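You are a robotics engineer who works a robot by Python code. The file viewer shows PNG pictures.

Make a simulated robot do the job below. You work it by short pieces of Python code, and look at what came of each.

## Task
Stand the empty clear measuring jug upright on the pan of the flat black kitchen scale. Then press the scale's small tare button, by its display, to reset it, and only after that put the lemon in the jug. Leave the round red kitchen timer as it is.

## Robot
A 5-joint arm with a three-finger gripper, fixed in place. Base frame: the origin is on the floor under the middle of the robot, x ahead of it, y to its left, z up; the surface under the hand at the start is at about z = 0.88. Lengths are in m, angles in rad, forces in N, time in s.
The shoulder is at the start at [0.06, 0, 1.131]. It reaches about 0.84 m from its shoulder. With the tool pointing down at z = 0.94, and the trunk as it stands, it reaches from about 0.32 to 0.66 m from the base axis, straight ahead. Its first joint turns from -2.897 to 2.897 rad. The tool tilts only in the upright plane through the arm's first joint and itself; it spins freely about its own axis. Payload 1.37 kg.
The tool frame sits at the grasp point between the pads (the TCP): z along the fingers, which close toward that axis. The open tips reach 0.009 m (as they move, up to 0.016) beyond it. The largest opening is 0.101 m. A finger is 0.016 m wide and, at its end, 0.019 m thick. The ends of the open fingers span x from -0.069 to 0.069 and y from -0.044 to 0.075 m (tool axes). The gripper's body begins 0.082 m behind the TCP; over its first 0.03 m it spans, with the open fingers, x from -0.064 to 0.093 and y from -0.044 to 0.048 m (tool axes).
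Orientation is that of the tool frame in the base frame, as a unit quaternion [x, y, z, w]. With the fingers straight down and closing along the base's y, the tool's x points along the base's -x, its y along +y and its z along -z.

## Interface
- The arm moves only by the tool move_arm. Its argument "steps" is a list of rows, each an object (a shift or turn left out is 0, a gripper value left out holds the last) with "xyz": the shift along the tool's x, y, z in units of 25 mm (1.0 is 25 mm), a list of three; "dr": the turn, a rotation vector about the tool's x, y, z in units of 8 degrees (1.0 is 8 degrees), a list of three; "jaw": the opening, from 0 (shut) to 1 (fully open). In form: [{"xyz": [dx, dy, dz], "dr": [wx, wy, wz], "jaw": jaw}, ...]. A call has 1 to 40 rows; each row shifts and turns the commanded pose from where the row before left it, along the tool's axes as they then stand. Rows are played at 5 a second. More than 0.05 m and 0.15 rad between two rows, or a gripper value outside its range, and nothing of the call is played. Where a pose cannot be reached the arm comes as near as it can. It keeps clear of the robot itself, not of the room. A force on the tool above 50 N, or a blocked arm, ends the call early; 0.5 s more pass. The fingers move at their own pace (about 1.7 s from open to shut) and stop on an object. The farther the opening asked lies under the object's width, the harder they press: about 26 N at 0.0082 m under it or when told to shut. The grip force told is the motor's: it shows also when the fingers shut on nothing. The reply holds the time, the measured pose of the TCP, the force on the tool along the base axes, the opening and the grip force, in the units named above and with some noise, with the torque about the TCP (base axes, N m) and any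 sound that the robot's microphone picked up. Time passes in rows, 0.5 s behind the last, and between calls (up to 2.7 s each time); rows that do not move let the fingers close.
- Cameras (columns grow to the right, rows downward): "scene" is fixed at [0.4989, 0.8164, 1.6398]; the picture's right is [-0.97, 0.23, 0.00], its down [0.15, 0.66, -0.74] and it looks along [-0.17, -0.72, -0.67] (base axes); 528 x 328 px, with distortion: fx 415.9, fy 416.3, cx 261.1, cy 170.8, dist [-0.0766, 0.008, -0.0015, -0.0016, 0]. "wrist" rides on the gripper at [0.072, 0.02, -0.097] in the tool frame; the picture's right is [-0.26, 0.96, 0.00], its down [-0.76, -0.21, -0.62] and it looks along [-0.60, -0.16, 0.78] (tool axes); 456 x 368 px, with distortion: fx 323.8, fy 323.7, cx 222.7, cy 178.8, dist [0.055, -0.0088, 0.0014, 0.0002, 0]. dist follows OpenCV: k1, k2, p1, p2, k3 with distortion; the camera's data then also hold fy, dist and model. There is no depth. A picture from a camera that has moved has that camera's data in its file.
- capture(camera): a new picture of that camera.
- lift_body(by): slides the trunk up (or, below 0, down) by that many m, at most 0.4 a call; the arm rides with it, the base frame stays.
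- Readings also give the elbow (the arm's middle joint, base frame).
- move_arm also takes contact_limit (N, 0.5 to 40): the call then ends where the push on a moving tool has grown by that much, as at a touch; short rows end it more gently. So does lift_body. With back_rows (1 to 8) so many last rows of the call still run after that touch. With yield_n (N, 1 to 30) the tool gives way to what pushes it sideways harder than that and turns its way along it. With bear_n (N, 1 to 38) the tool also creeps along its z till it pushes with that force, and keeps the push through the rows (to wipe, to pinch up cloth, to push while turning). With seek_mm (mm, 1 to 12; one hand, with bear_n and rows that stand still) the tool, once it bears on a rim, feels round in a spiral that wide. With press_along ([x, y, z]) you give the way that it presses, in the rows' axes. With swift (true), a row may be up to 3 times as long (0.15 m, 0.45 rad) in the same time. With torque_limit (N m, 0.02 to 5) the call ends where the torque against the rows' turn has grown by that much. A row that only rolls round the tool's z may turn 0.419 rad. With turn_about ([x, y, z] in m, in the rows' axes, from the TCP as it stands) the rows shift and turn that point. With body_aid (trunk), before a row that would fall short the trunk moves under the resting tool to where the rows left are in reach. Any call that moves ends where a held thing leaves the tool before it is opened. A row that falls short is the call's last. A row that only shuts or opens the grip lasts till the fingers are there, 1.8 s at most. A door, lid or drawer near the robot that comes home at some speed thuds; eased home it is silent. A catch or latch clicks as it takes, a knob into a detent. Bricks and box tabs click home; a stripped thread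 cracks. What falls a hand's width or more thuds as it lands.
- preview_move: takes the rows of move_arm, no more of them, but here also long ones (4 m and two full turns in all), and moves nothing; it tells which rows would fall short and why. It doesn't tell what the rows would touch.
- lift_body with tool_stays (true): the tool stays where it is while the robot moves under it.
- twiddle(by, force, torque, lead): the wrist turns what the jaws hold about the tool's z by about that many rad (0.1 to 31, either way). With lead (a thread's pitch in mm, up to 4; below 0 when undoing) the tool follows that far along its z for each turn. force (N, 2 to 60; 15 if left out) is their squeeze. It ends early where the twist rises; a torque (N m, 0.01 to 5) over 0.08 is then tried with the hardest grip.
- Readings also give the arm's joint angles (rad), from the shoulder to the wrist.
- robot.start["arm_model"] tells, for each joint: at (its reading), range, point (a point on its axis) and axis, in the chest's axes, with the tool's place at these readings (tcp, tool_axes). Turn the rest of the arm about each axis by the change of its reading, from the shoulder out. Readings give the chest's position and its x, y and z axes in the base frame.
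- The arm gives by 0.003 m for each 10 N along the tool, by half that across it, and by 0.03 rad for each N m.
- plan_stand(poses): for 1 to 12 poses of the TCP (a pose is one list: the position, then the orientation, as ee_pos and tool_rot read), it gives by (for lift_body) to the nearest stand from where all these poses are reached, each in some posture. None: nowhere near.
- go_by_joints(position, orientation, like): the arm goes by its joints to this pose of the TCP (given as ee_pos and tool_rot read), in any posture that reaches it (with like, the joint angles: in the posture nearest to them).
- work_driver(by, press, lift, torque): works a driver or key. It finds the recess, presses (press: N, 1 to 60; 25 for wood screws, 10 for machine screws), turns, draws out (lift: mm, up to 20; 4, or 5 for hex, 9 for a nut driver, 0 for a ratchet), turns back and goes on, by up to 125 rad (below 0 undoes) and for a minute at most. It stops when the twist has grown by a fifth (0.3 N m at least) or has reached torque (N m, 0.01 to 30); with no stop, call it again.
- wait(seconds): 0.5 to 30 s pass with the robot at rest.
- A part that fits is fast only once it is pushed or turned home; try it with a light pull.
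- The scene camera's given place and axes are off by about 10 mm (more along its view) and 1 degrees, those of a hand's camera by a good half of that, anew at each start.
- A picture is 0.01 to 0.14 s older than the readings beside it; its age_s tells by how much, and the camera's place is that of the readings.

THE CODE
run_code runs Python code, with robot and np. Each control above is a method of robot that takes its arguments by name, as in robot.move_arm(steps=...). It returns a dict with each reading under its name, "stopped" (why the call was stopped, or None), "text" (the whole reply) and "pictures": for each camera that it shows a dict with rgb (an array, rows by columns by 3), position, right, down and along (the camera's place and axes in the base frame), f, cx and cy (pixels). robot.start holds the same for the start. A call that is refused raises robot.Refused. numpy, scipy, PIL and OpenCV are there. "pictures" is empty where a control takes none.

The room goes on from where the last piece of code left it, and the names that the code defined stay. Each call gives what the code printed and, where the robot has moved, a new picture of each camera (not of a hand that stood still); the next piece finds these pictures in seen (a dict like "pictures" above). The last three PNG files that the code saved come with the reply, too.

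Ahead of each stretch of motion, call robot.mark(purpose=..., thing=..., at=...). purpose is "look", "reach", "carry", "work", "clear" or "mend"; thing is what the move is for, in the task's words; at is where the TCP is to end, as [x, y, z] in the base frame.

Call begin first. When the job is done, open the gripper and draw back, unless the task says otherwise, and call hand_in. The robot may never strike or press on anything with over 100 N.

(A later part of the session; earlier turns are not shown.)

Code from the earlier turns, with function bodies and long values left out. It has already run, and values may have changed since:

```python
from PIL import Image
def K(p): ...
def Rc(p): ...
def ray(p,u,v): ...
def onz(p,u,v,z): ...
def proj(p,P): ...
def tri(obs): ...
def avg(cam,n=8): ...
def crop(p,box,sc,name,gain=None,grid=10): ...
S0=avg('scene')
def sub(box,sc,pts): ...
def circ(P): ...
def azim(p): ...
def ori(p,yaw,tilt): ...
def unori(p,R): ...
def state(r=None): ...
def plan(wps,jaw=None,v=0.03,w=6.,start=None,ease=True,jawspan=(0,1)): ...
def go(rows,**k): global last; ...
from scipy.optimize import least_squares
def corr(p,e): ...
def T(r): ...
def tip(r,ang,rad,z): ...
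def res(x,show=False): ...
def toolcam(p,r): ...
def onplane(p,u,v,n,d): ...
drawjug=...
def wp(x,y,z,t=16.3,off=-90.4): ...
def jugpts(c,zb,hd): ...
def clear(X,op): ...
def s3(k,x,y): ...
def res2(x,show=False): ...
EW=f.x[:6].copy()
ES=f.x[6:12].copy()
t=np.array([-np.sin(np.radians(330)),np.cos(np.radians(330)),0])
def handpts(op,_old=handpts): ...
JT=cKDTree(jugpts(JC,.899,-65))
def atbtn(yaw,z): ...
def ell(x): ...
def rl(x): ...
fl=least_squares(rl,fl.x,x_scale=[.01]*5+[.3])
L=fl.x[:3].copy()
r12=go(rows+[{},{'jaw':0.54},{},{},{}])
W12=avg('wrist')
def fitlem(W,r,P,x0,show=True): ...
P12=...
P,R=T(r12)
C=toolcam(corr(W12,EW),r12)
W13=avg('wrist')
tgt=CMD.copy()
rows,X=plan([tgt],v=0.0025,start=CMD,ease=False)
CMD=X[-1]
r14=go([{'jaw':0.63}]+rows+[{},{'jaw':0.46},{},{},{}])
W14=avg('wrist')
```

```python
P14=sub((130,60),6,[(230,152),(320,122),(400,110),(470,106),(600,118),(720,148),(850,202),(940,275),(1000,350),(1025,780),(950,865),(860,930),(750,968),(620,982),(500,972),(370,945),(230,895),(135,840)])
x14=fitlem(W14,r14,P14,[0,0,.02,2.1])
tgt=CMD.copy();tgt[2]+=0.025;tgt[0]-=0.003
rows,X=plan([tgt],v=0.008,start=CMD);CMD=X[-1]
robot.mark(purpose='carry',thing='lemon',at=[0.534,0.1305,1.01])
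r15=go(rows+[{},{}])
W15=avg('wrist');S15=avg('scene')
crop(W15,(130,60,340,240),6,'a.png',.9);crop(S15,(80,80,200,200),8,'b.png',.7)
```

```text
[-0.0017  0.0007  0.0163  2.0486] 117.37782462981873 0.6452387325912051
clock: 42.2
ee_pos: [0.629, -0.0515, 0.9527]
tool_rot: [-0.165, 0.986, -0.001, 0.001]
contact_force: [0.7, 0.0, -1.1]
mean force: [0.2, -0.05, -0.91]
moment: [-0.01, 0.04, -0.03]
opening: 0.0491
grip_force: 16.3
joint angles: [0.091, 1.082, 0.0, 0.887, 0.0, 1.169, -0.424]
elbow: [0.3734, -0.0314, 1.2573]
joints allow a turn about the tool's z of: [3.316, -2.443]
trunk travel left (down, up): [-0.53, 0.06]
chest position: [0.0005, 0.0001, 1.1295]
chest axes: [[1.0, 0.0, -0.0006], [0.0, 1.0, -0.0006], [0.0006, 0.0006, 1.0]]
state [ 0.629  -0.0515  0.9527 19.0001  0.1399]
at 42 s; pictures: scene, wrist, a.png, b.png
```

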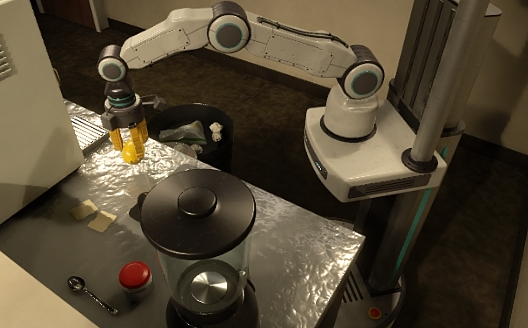

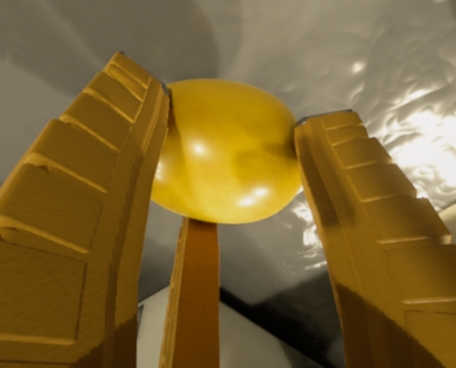

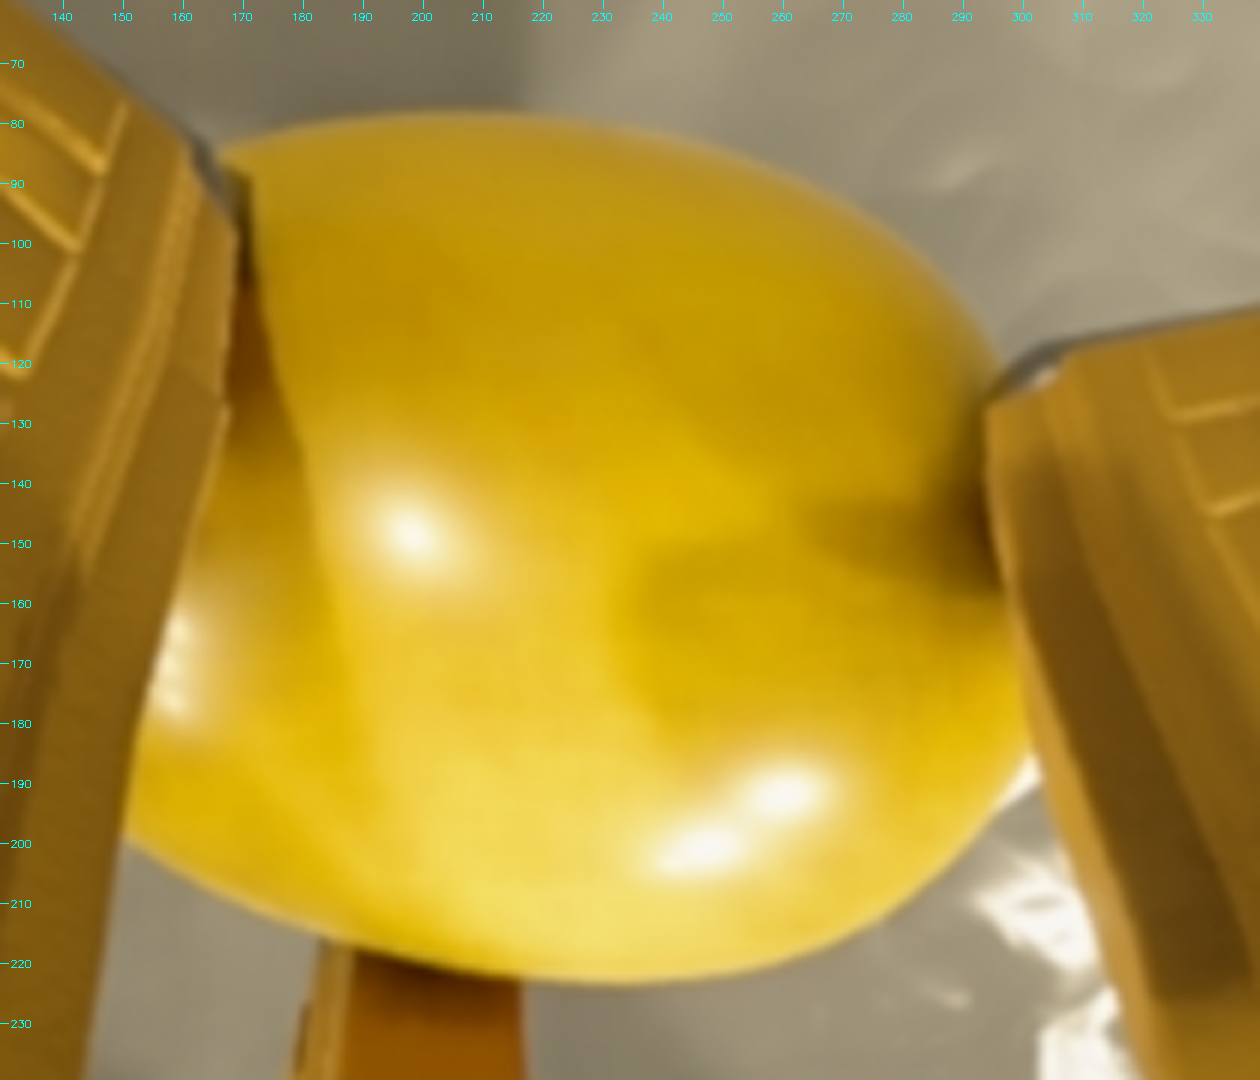

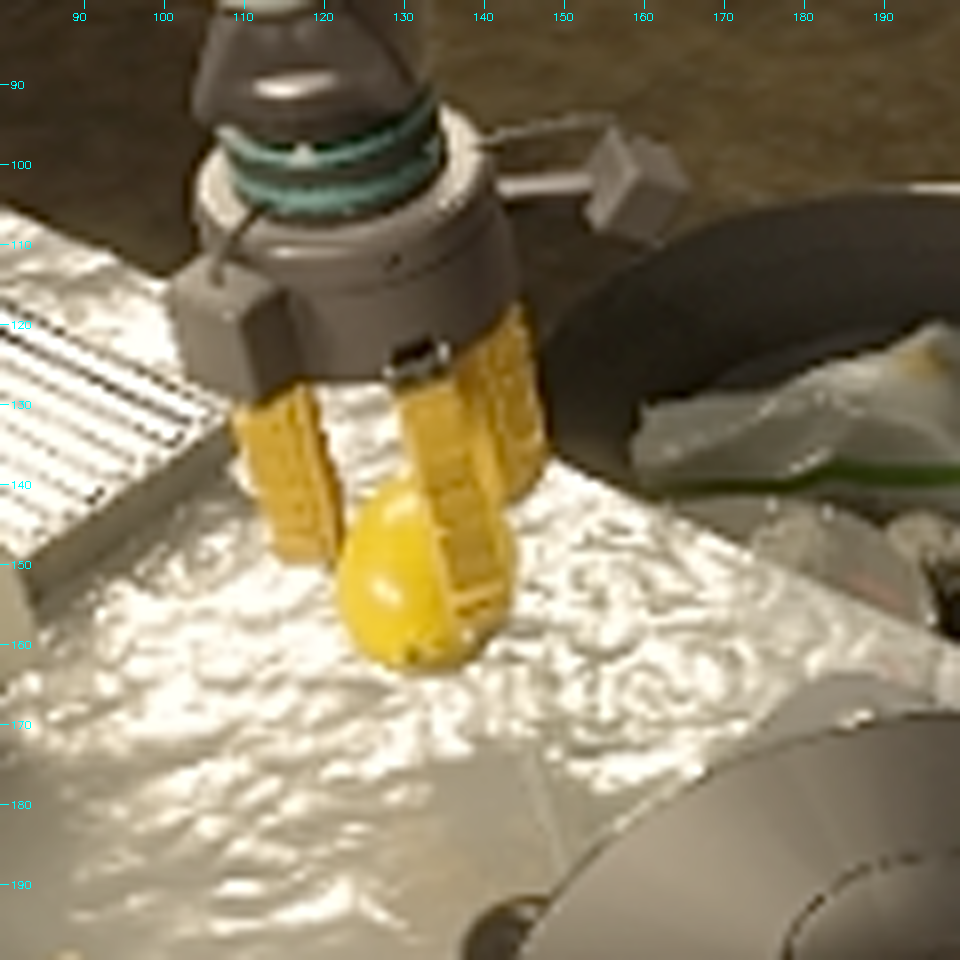

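```python
rows,X=plan([[0.617,-0.04,1.06,20,0],[0.585,0.02,1.122,22,0],[0.545,0.11,1.12,25,0],[0.534,0.1305,1.10,25,0],[0.534,0.1305,1.07,25,0]],v=0.022,start=CMD)
cl=clear(X,.054);cl2=np.array([JT.query(x[:3]-[0,0,.016])[0]-.04 for x in X]);print(np.c_[X,cl,cl2]);pv=robot.preview_move(steps=rows)['text'];print(pv)
if 'every row' in pv and cl.min()>.008 and cl2.min()>.01:
    CMD=X[-1];r16=go(rows+[{}])
    W16=avg('wrist');S16=avg('scene')
    drawjug(corr(W16,EW),(0,0,456,368),3,'a.png',np.array([.534,.1305,.8995]),h=.143)
    drawjug(corr(S16,ES),(120,80,230,200),9,'b.png',np.array([.534,.1305,.8995]),h=.143)
```

```text
[[ 0.63   -0.0498  0.9522 19.     -0.      0.0544  0.067 ]
 [ 0.6299 -0.0498  0.9603 19.021  -0.      0.0543  0.0669]
 [ 0.6293 -0.0494  0.9761 19.0878 -0.      0.0537  0.0663]
 [ 0.6274 -0.0481  0.9987 19.2418 -0.      0.0519  0.0644]
 [ 0.6247 -0.0462  1.0199 19.4479 -0.      0.0497  0.0615]
 [ 0.6213 -0.0436  1.0395 19.692  -0.      0.0469  0.0578]
 [ 0.6176 -0.0405  1.0575 19.96   -0.      0.0437  0.0535]
 [ 0.6127 -0.0342  1.0756 20.282   0.      0.0433  0.0485]
 [ 0.6057 -0.0217  1.0946 20.7079  0.      0.0487  0.0425]
 [ 0.5975 -0.0055  1.1108 21.2044  0.      0.0601  0.0385]
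 [ 0.589   0.0119  1.1207 21.7373  0.      0.0694  0.0356]
 [ 0.5808  0.0288  1.122  22.3189  0.      0.0672  0.0306]
 [ 0.5722  0.0482  1.1218 23.1153  0.      0.0678  0.0288]
 [ 0.5634  0.0691  1.1215 23.9662  0.      0.07    0.0252]
 [ 0.5545  0.0895  1.1209 24.6624  0.      0.0674  0.0252]
 [ 0.5461  0.1078  1.1201 24.9945  0.      0.0654  0.0312]
 [ 0.5368  0.1254  1.1105 25.      0.      0.0558  0.0352]
 [ 0.534   0.1305  1.0924 25.      0.      0.0385  0.0286]
 [ 0.534   0.1305  1.078  25.      0.      0.0247  0.0224]
 [ 0.534   0.1305  1.07   25.      0.      0.0174  0.0202]]
every row is in reach
clock: 46.3
ee_pos: [0.5333, 0.1321, 1.0727]
tool_rot: [-0.218, 0.976, -0.001, 0.001]
contact_force: [1.1, -0.7, -0.6]
moment: [-0.01, 0.01, 0.03]
opening: 0.0491
grip_force: 16.3
joint angles: [-0.269, 0.656, 0.0, 1.314, 0.0, 1.171, -0.168]
elbow: [0.2849, 0.0608, 1.3789]
joints allow a turn about the tool's z of: [3.142, -2.793]
trunk travel left (down, up): [-0.53, 0.06]
chest position: [0.0001, 0.0009, 1.1295]
chest axes: [[1.0, 0.0, -0.0003], [0.0, 1.0, -0.0011], [0.0003, 0.0011, 1.0]]
state [ 0.5333  0.1321  1.0727 25.182   0.1084]
at 46 s; pictures: scene, wrist, a.png, b.png
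```

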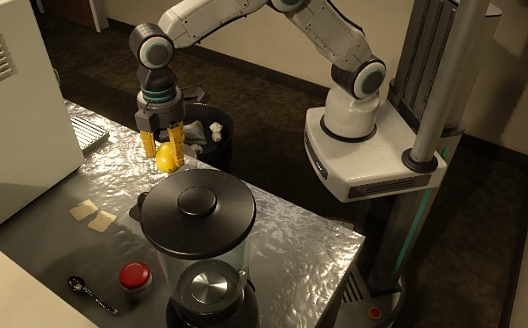

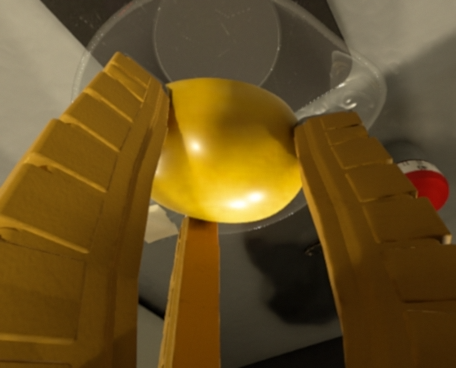

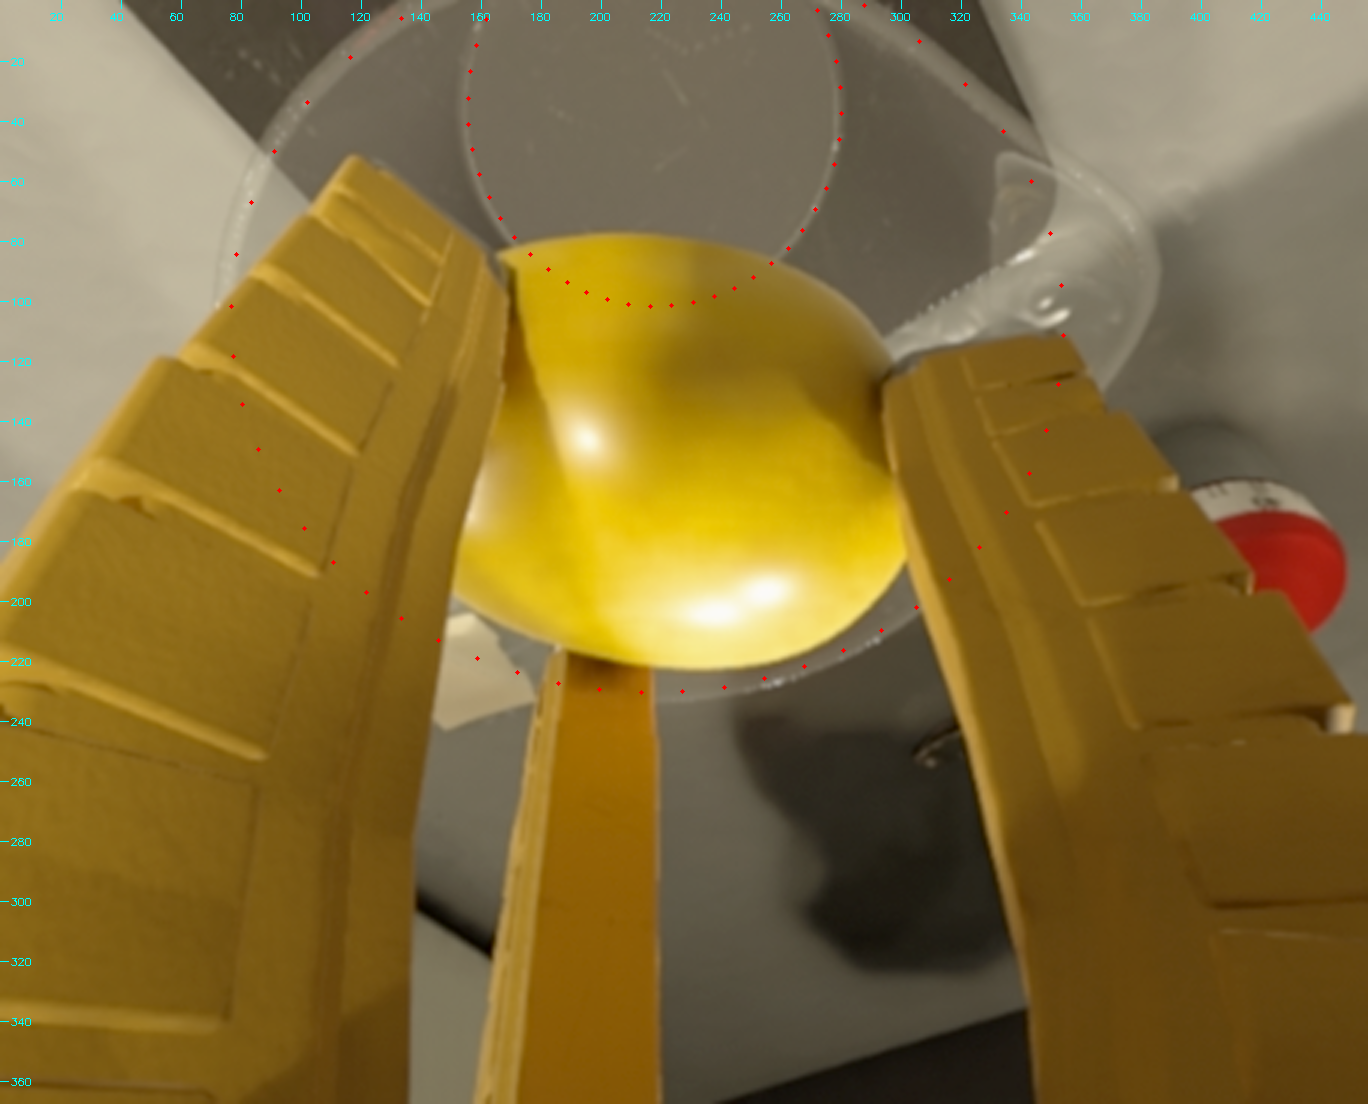

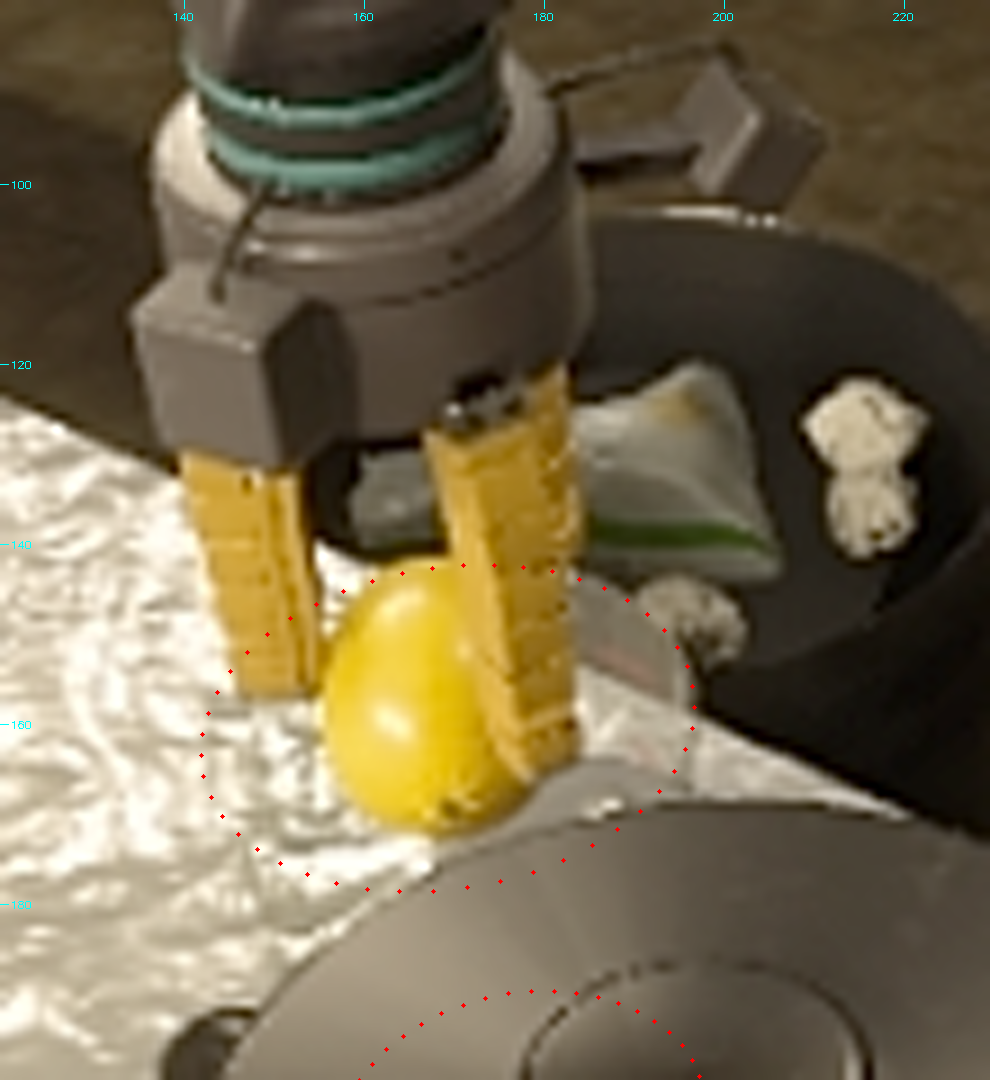

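```python
C=corr(W16,EW)
rim16=sub((0,0),3,[(430,3),(380,24),(330,66),(285,118),(248,185),(230,255),(224,300),(690,698),(770,682),(830,661),(878,638),(912,615)])
bot16=sub((0,0),3,[(478,25),(466,80),(465,130),(480,190),(510,238),(785,250),(820,200),(838,140),(840,90),(830,35)])
for z in(.898,.902):print(z,circ([onz(C,*uv,z) for uv in bot16]))
for z in(1.04,1.043,1.046):print(z,circ([onz(C,*uv,z) for uv in rim16]))
Ct=toolcam(C,r16)
for uv in sub((0,0),3,[(1066,335),(1105,408),(1128,410),(1177,477),(1252,575),(1292,593),(1353,705)]):print(onplane(Ct,*uv,[1,0,0],.008))
for uv in sub((0,0),3,[(352,155),(296,208),(245,265),(158,356)]):
    q=onplane(Ct,*uv,t,.008);print('near',round(q[:2]@[.866,-.5],4),round(q[2],4))
```

```text
0.898 (array([0.5343, 0.1298]), np.float64(0.049105047128777966), np.float64(0.00021500947222897066))
0.902 (array([0.5332, 0.1297]), np.float64(0.048372258788619414), np.float64(0.0002118009133641306))
1.04 (array([0.5364, 0.1302]), np.float64(0.06071490723144447), np.float64(0.0002385985496747921))
1.043 (array([0.5345, 0.13  ]), np.float64(0.059269829329084), np.float64(0.00023291965618072618))
1.046 (array([0.5327, 0.1298]), np.float64(0.057824751426721), np.float64(0.00022724076268664965))
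[0.008  0.0519 0.0123]
[ 0.008   0.0507 -0.004 ]
[ 0.008   0.0525 -0.0053]
[ 0.008   0.0524 -0.0176]
[ 0.008   0.0525 -0.0318]
[ 0.008   0.0542 -0.0345]
[ 0.008   0.0526 -0.0459]
near 0.0525 0.0113
near 0.0533 -0.006
near 0.0535 -0.0192
near 0.0539 -0.035
at 46 s; pictures: none, as the robot has not moved
```

```python
w1=CMD+[0.0006,-0.0016,-0.012,0,0];w2=CMD+[0.0006,-0.0016,-0.066,0,0]
rows,X=plan([w1,w2],v=0.005,start=CMD,ease=False);CMD=X[-1]
r17=go(rows+[{},{}],contact_limit=2.0)
W17=avg('wrist');S17=avg('scene')
drawjug(corr(W17,EW),(0,0,456,368),3,'a.png',np.array([.5342,.1299,.8995]),h=.144)
drawjug(corr(S17,ES),(120,80,230,200),9,'b.png',np.array([.5342,.1299,.8995]),h=.144)
```

```text
clock: 49.7
ee_pos: [0.5339, 0.128, 1.006]
tool_rot: [-0.218, 0.976, -0.001, 0.001]
contact_force: [1.0, 0.2, -1.3]
mean force: [0.34, 0.12, -1.31]
moment: [0.0, -0.01, 0.0]
opening: 0.0491
grip_force: 16.3
joint angles: [-0.264, 0.733, 0.0, 1.429, 0.0, 0.979, -0.175]
elbow: [0.303, 0.0656, 1.3583]
joints allow a turn about the tool's z of: [3.142, -2.793]
trunk travel left (down, up): [-0.53, 0.06]
chest position: [0.0001, 0.0009, 1.1295]
chest axes: [[1.0, 0.0, -0.0003], [0.0, 1.0, -0.0011], [0.0003, 0.0011, 1.0]]
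state [ 0.5339  0.128   1.006  25.182   0.1094]
at 50 s; pictures: scene, wrist, a.png, b.png
```

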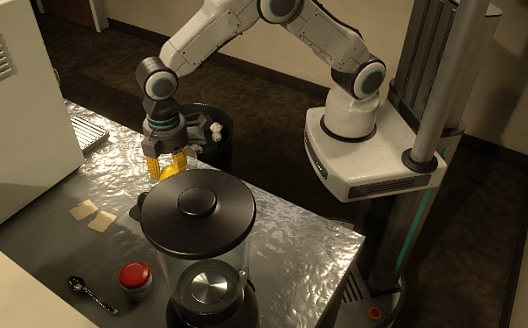

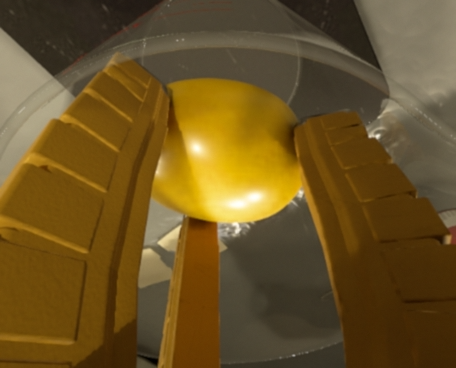

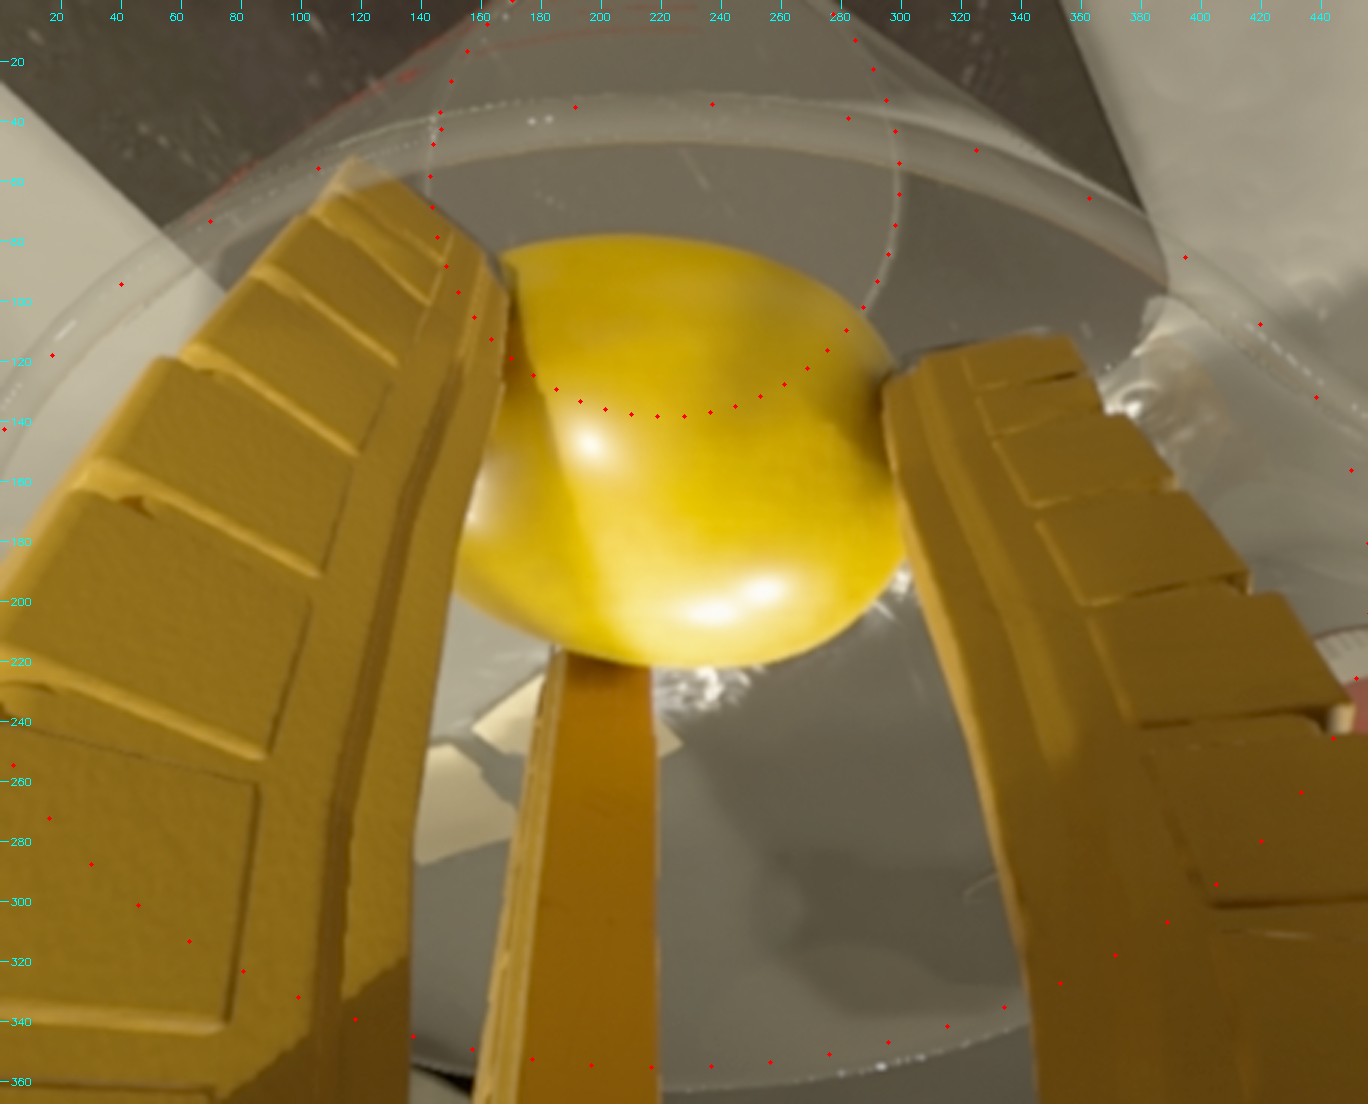

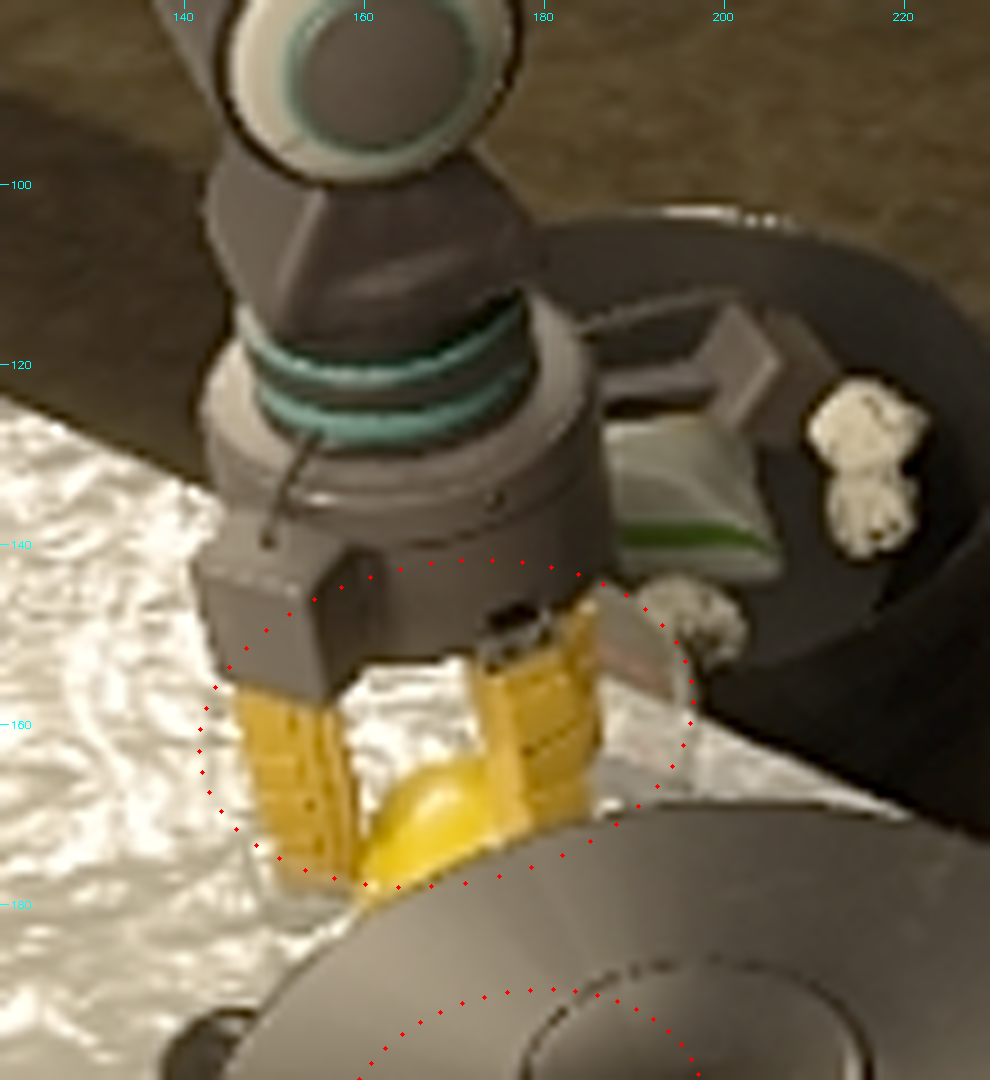

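```python
robot.mark(purpose='clear',thing='lemon',at=[0.534,0.129,1.006])
r18=go([{'jaw':0.585},{},{},{}])
W18=avg('wrist');S18=avg('scene')
drawjug(corr(W18,EW),(0,0,456,368),3,'a.png',np.array([.5342,.1299,.8995]),h=.144)
drawjug(corr(S18,ES),(120,80,230,200),9,'b.png',np.array([.5342,.1299,.8995]),h=.144)
```

```text
clock: 51.1
ee_pos: [0.5339, 0.1281, 1.0063]
tool_rot: [-0.218, 0.976, -0.001, 0.001]
contact_force: [0.2, 0.6, 0.2]
mean force: [0.13, -0.01, -0.63]
moment: [-0.01, 0.0, -0.02]
opening: 0.0584
grip_force: 2.4
joint angles: [-0.264, 0.733, 0.0, 1.428, 0.0, 0.981, -0.175]
elbow: [0.3, 0.0658, 1.3585]
joints allow a turn about the tool's z of: [3.142, -2.793]
trunk travel left (down, up): [-0.53, 0.06]
chest position: [0.0, 0.0009, 1.1295]
chest axes: [[1.0, 0.0, -0.0002], [0.0, 1.0, -0.0011], [0.0002, 0.0011, 1.0]]
state [ 0.5339  0.1281  1.0063 25.182   0.1094]
at 51 s; pictures: scene, wrist, a.png, b.png
```

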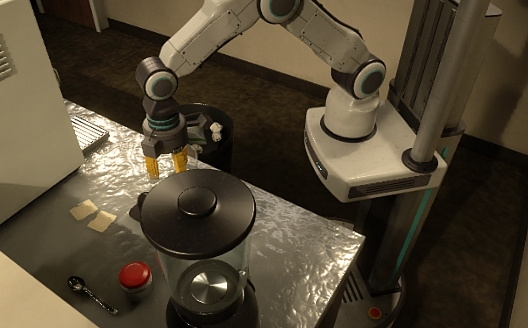

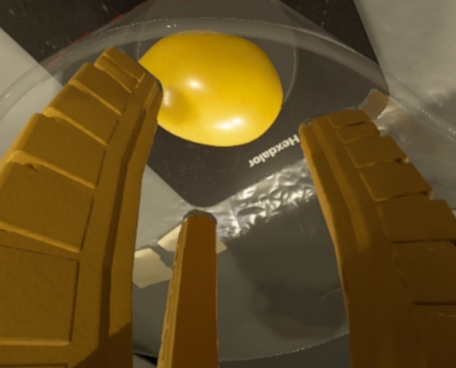

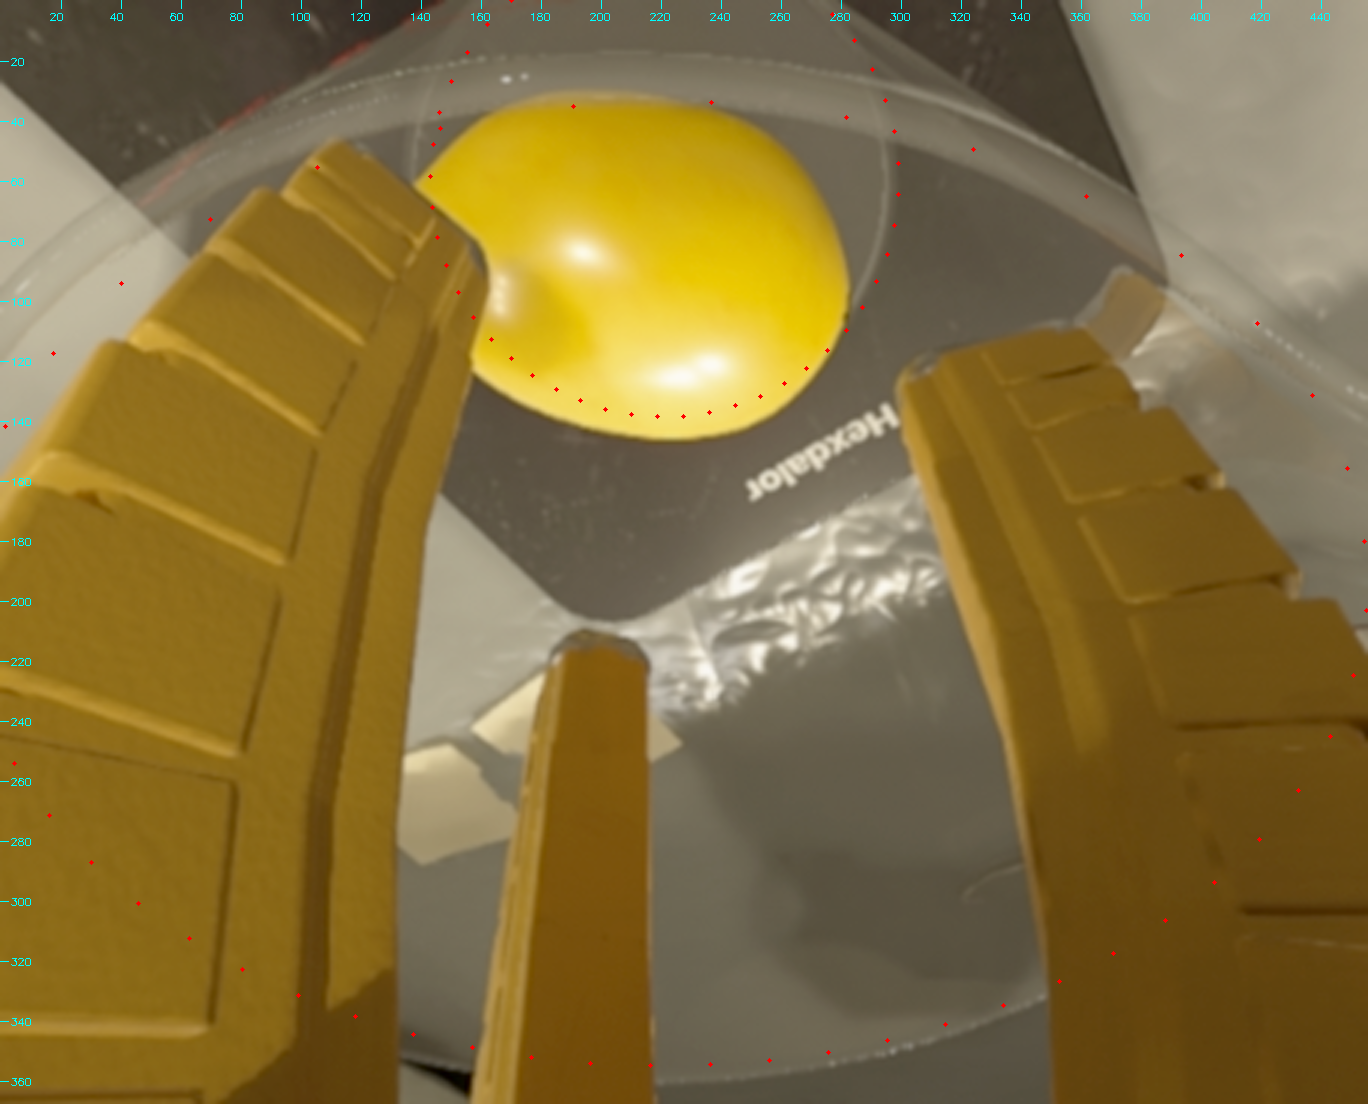

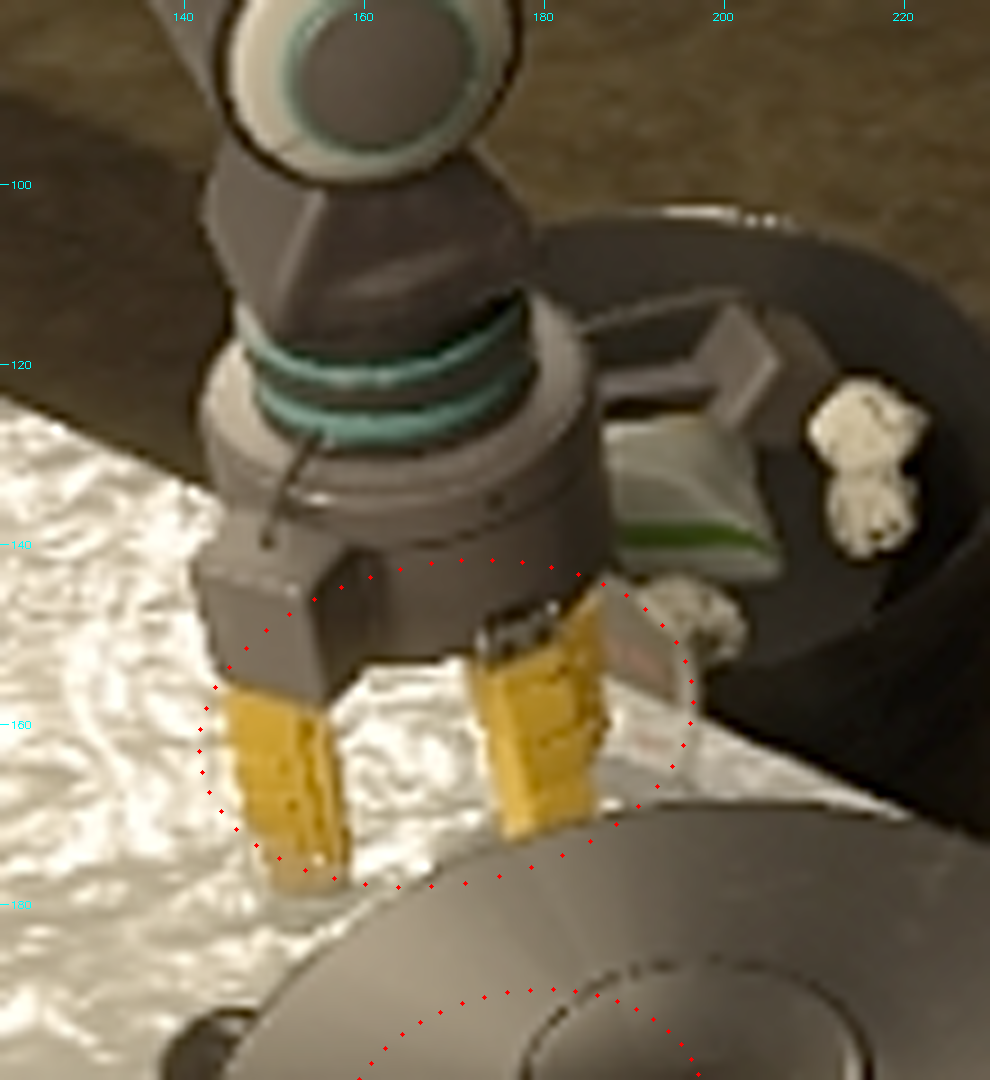

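```python
rows,X=plan([CMD+[0,0,0.04,0,0],CMD+[0,0,0.085,0,0],[0.50,0.11,1.145,25,0],[0.42,0.07,1.19,25,0]],v=0.02,start=CMD)
for r_,x in zip(rows,X[1:]):
    if x[2]>1.11:r_['jaw']=1.0
pv=robot.preview_move(steps=rows)['text'];print(pv)
if 'every row' in pv:
    robot.mark(purpose='clear',thing='clear measuring jug',at=[0.42,0.07,1.19])
    r19=go([{'jaw':0.45},{}]+rows+[{}]);CMD=X[-1]
    W19=avg('wrist');S19=avg('scene')
    drawjug(corr(W19,EW),(100,0,400,260),4,'a.png',np.array([.532,.128,.8995]),h=.144)
    d=np.abs(S19['rgb'].astype(int)-S0['rgb']).clip(0,85).astype(np.uint8)*3
    Image.fromarray(np.vstack([S19['rgb'],d])).resize((1056,1312)).save('b.png')
```

```text
every row is in reach
clock: 56.2
ee_pos: [0.419, 0.0707, 1.1906]
tool_rot: [-0.216, 0.976, -0.001, 0.005]
contact_force: [0.9, 0.3, 0.2]
moment: [0.02, 0.02, -0.01]
opening: 0.0985
grip_force: 0.0
joint angles: [-0.19, 0.194, 0.0, 1.618, 0.0, 1.323, -0.246]
elbow: [0.1599, 0.0207, 1.4534]
joints allow a turn about the tool's z of: [3.142, -2.618]
trunk travel left (down, up): [-0.53, 0.06]
chest position: [0.0, 0.0013, 1.1312]
chest axes: [[1.0, 0.0, 0.0003], [0.0, 1.0, -0.0009], [-0.0003, 0.0009, 1.0]]
state [ 0.419   0.0707  1.1906 24.9586  0.5757]
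at 56 s; pictures: scene, wrist, a.png, b.png
```

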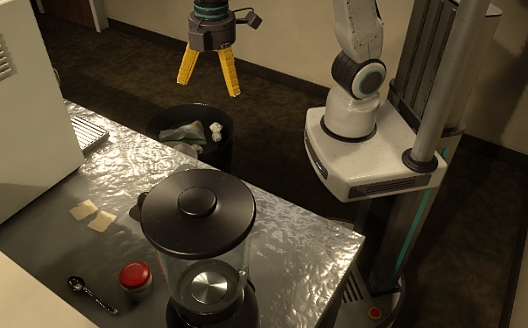

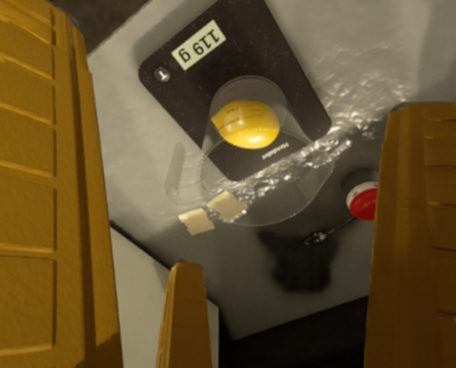

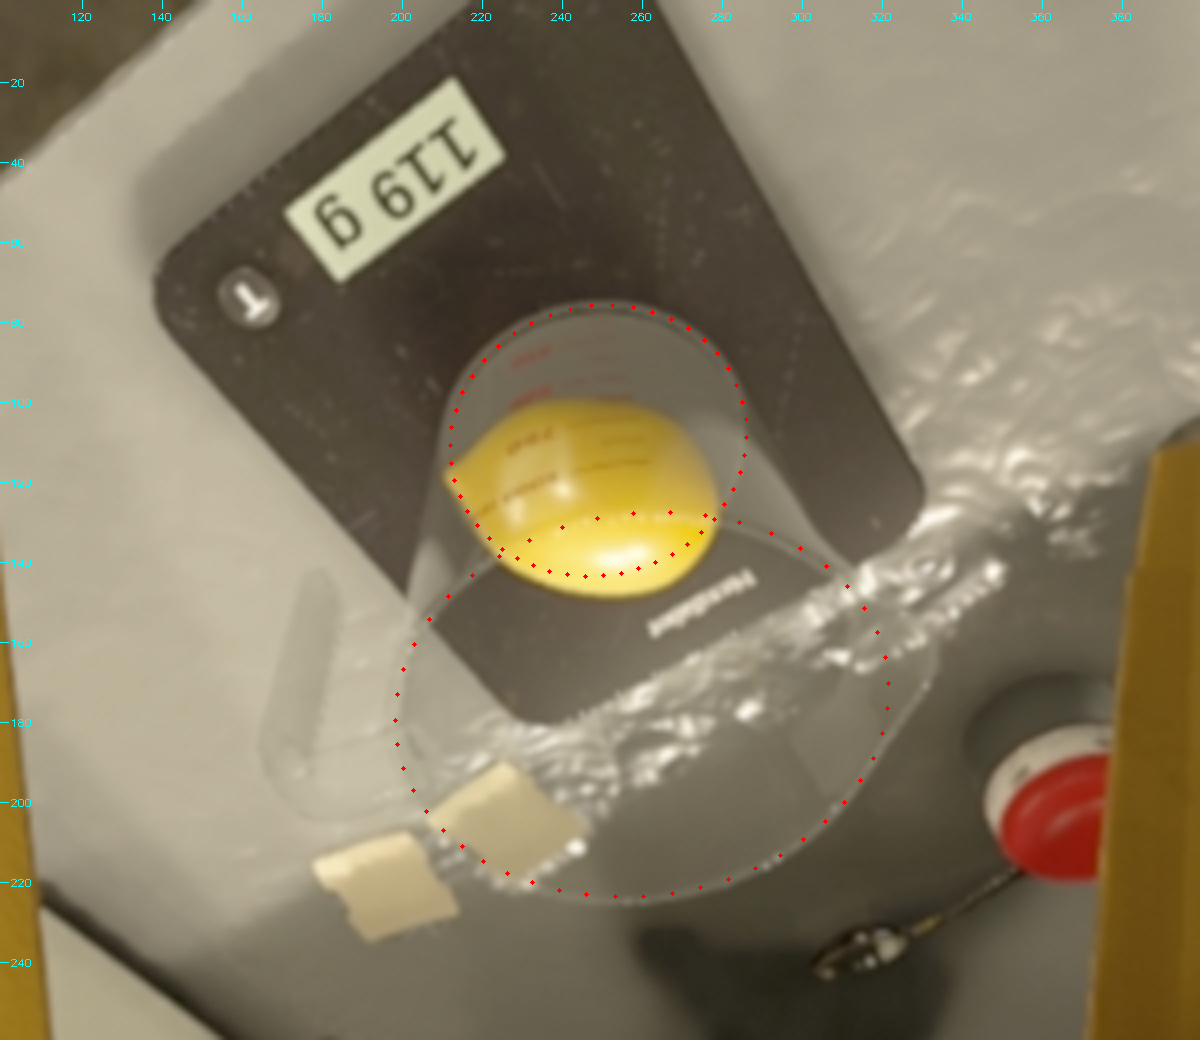

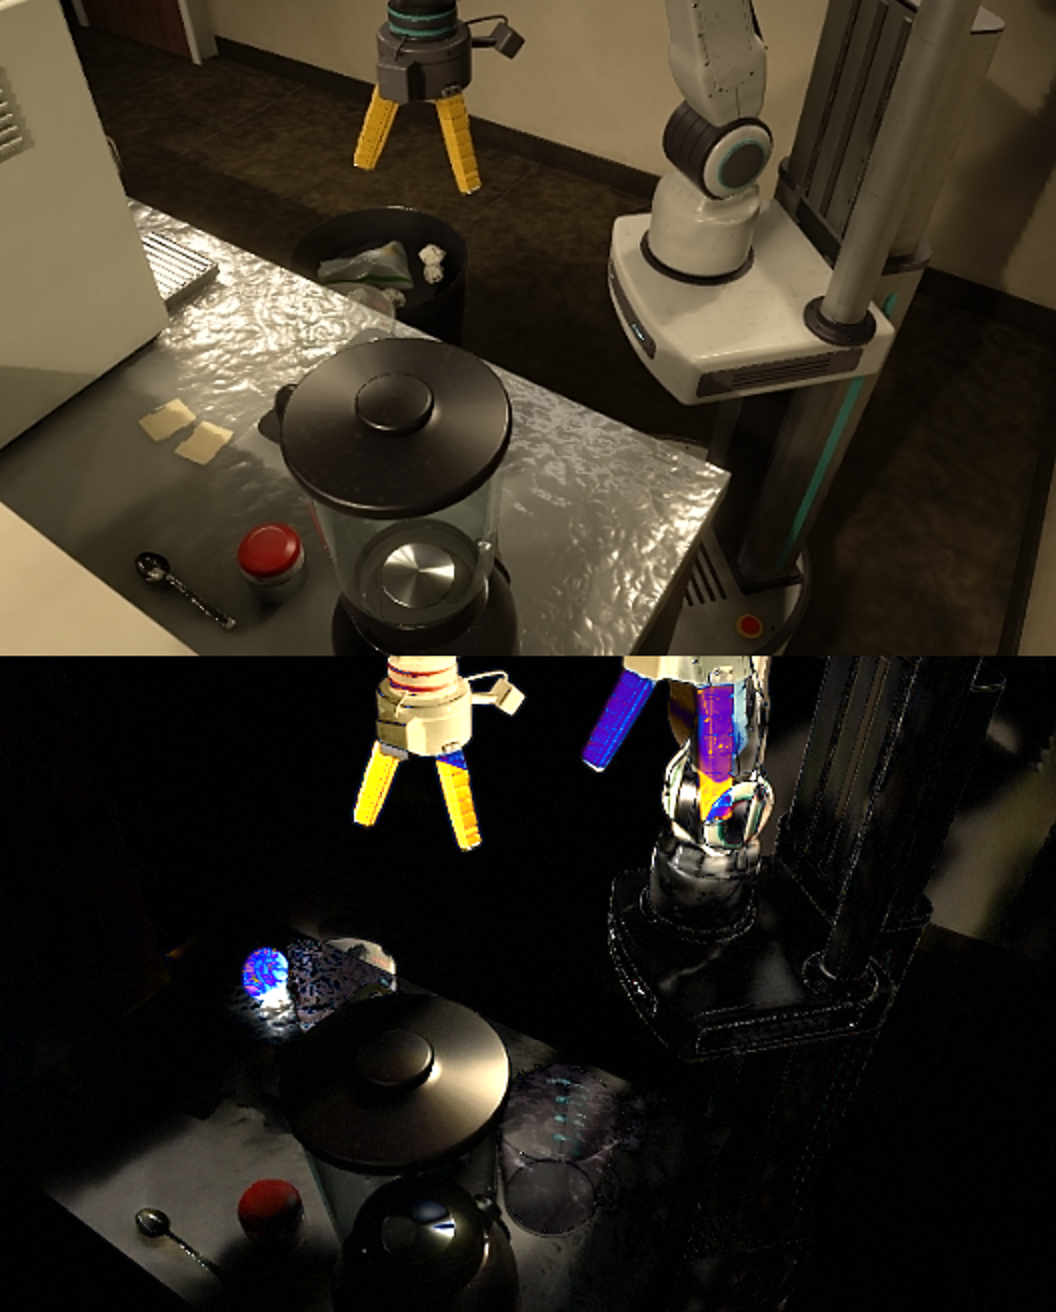

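Request:
hand_in()

```text
Handed in.
```

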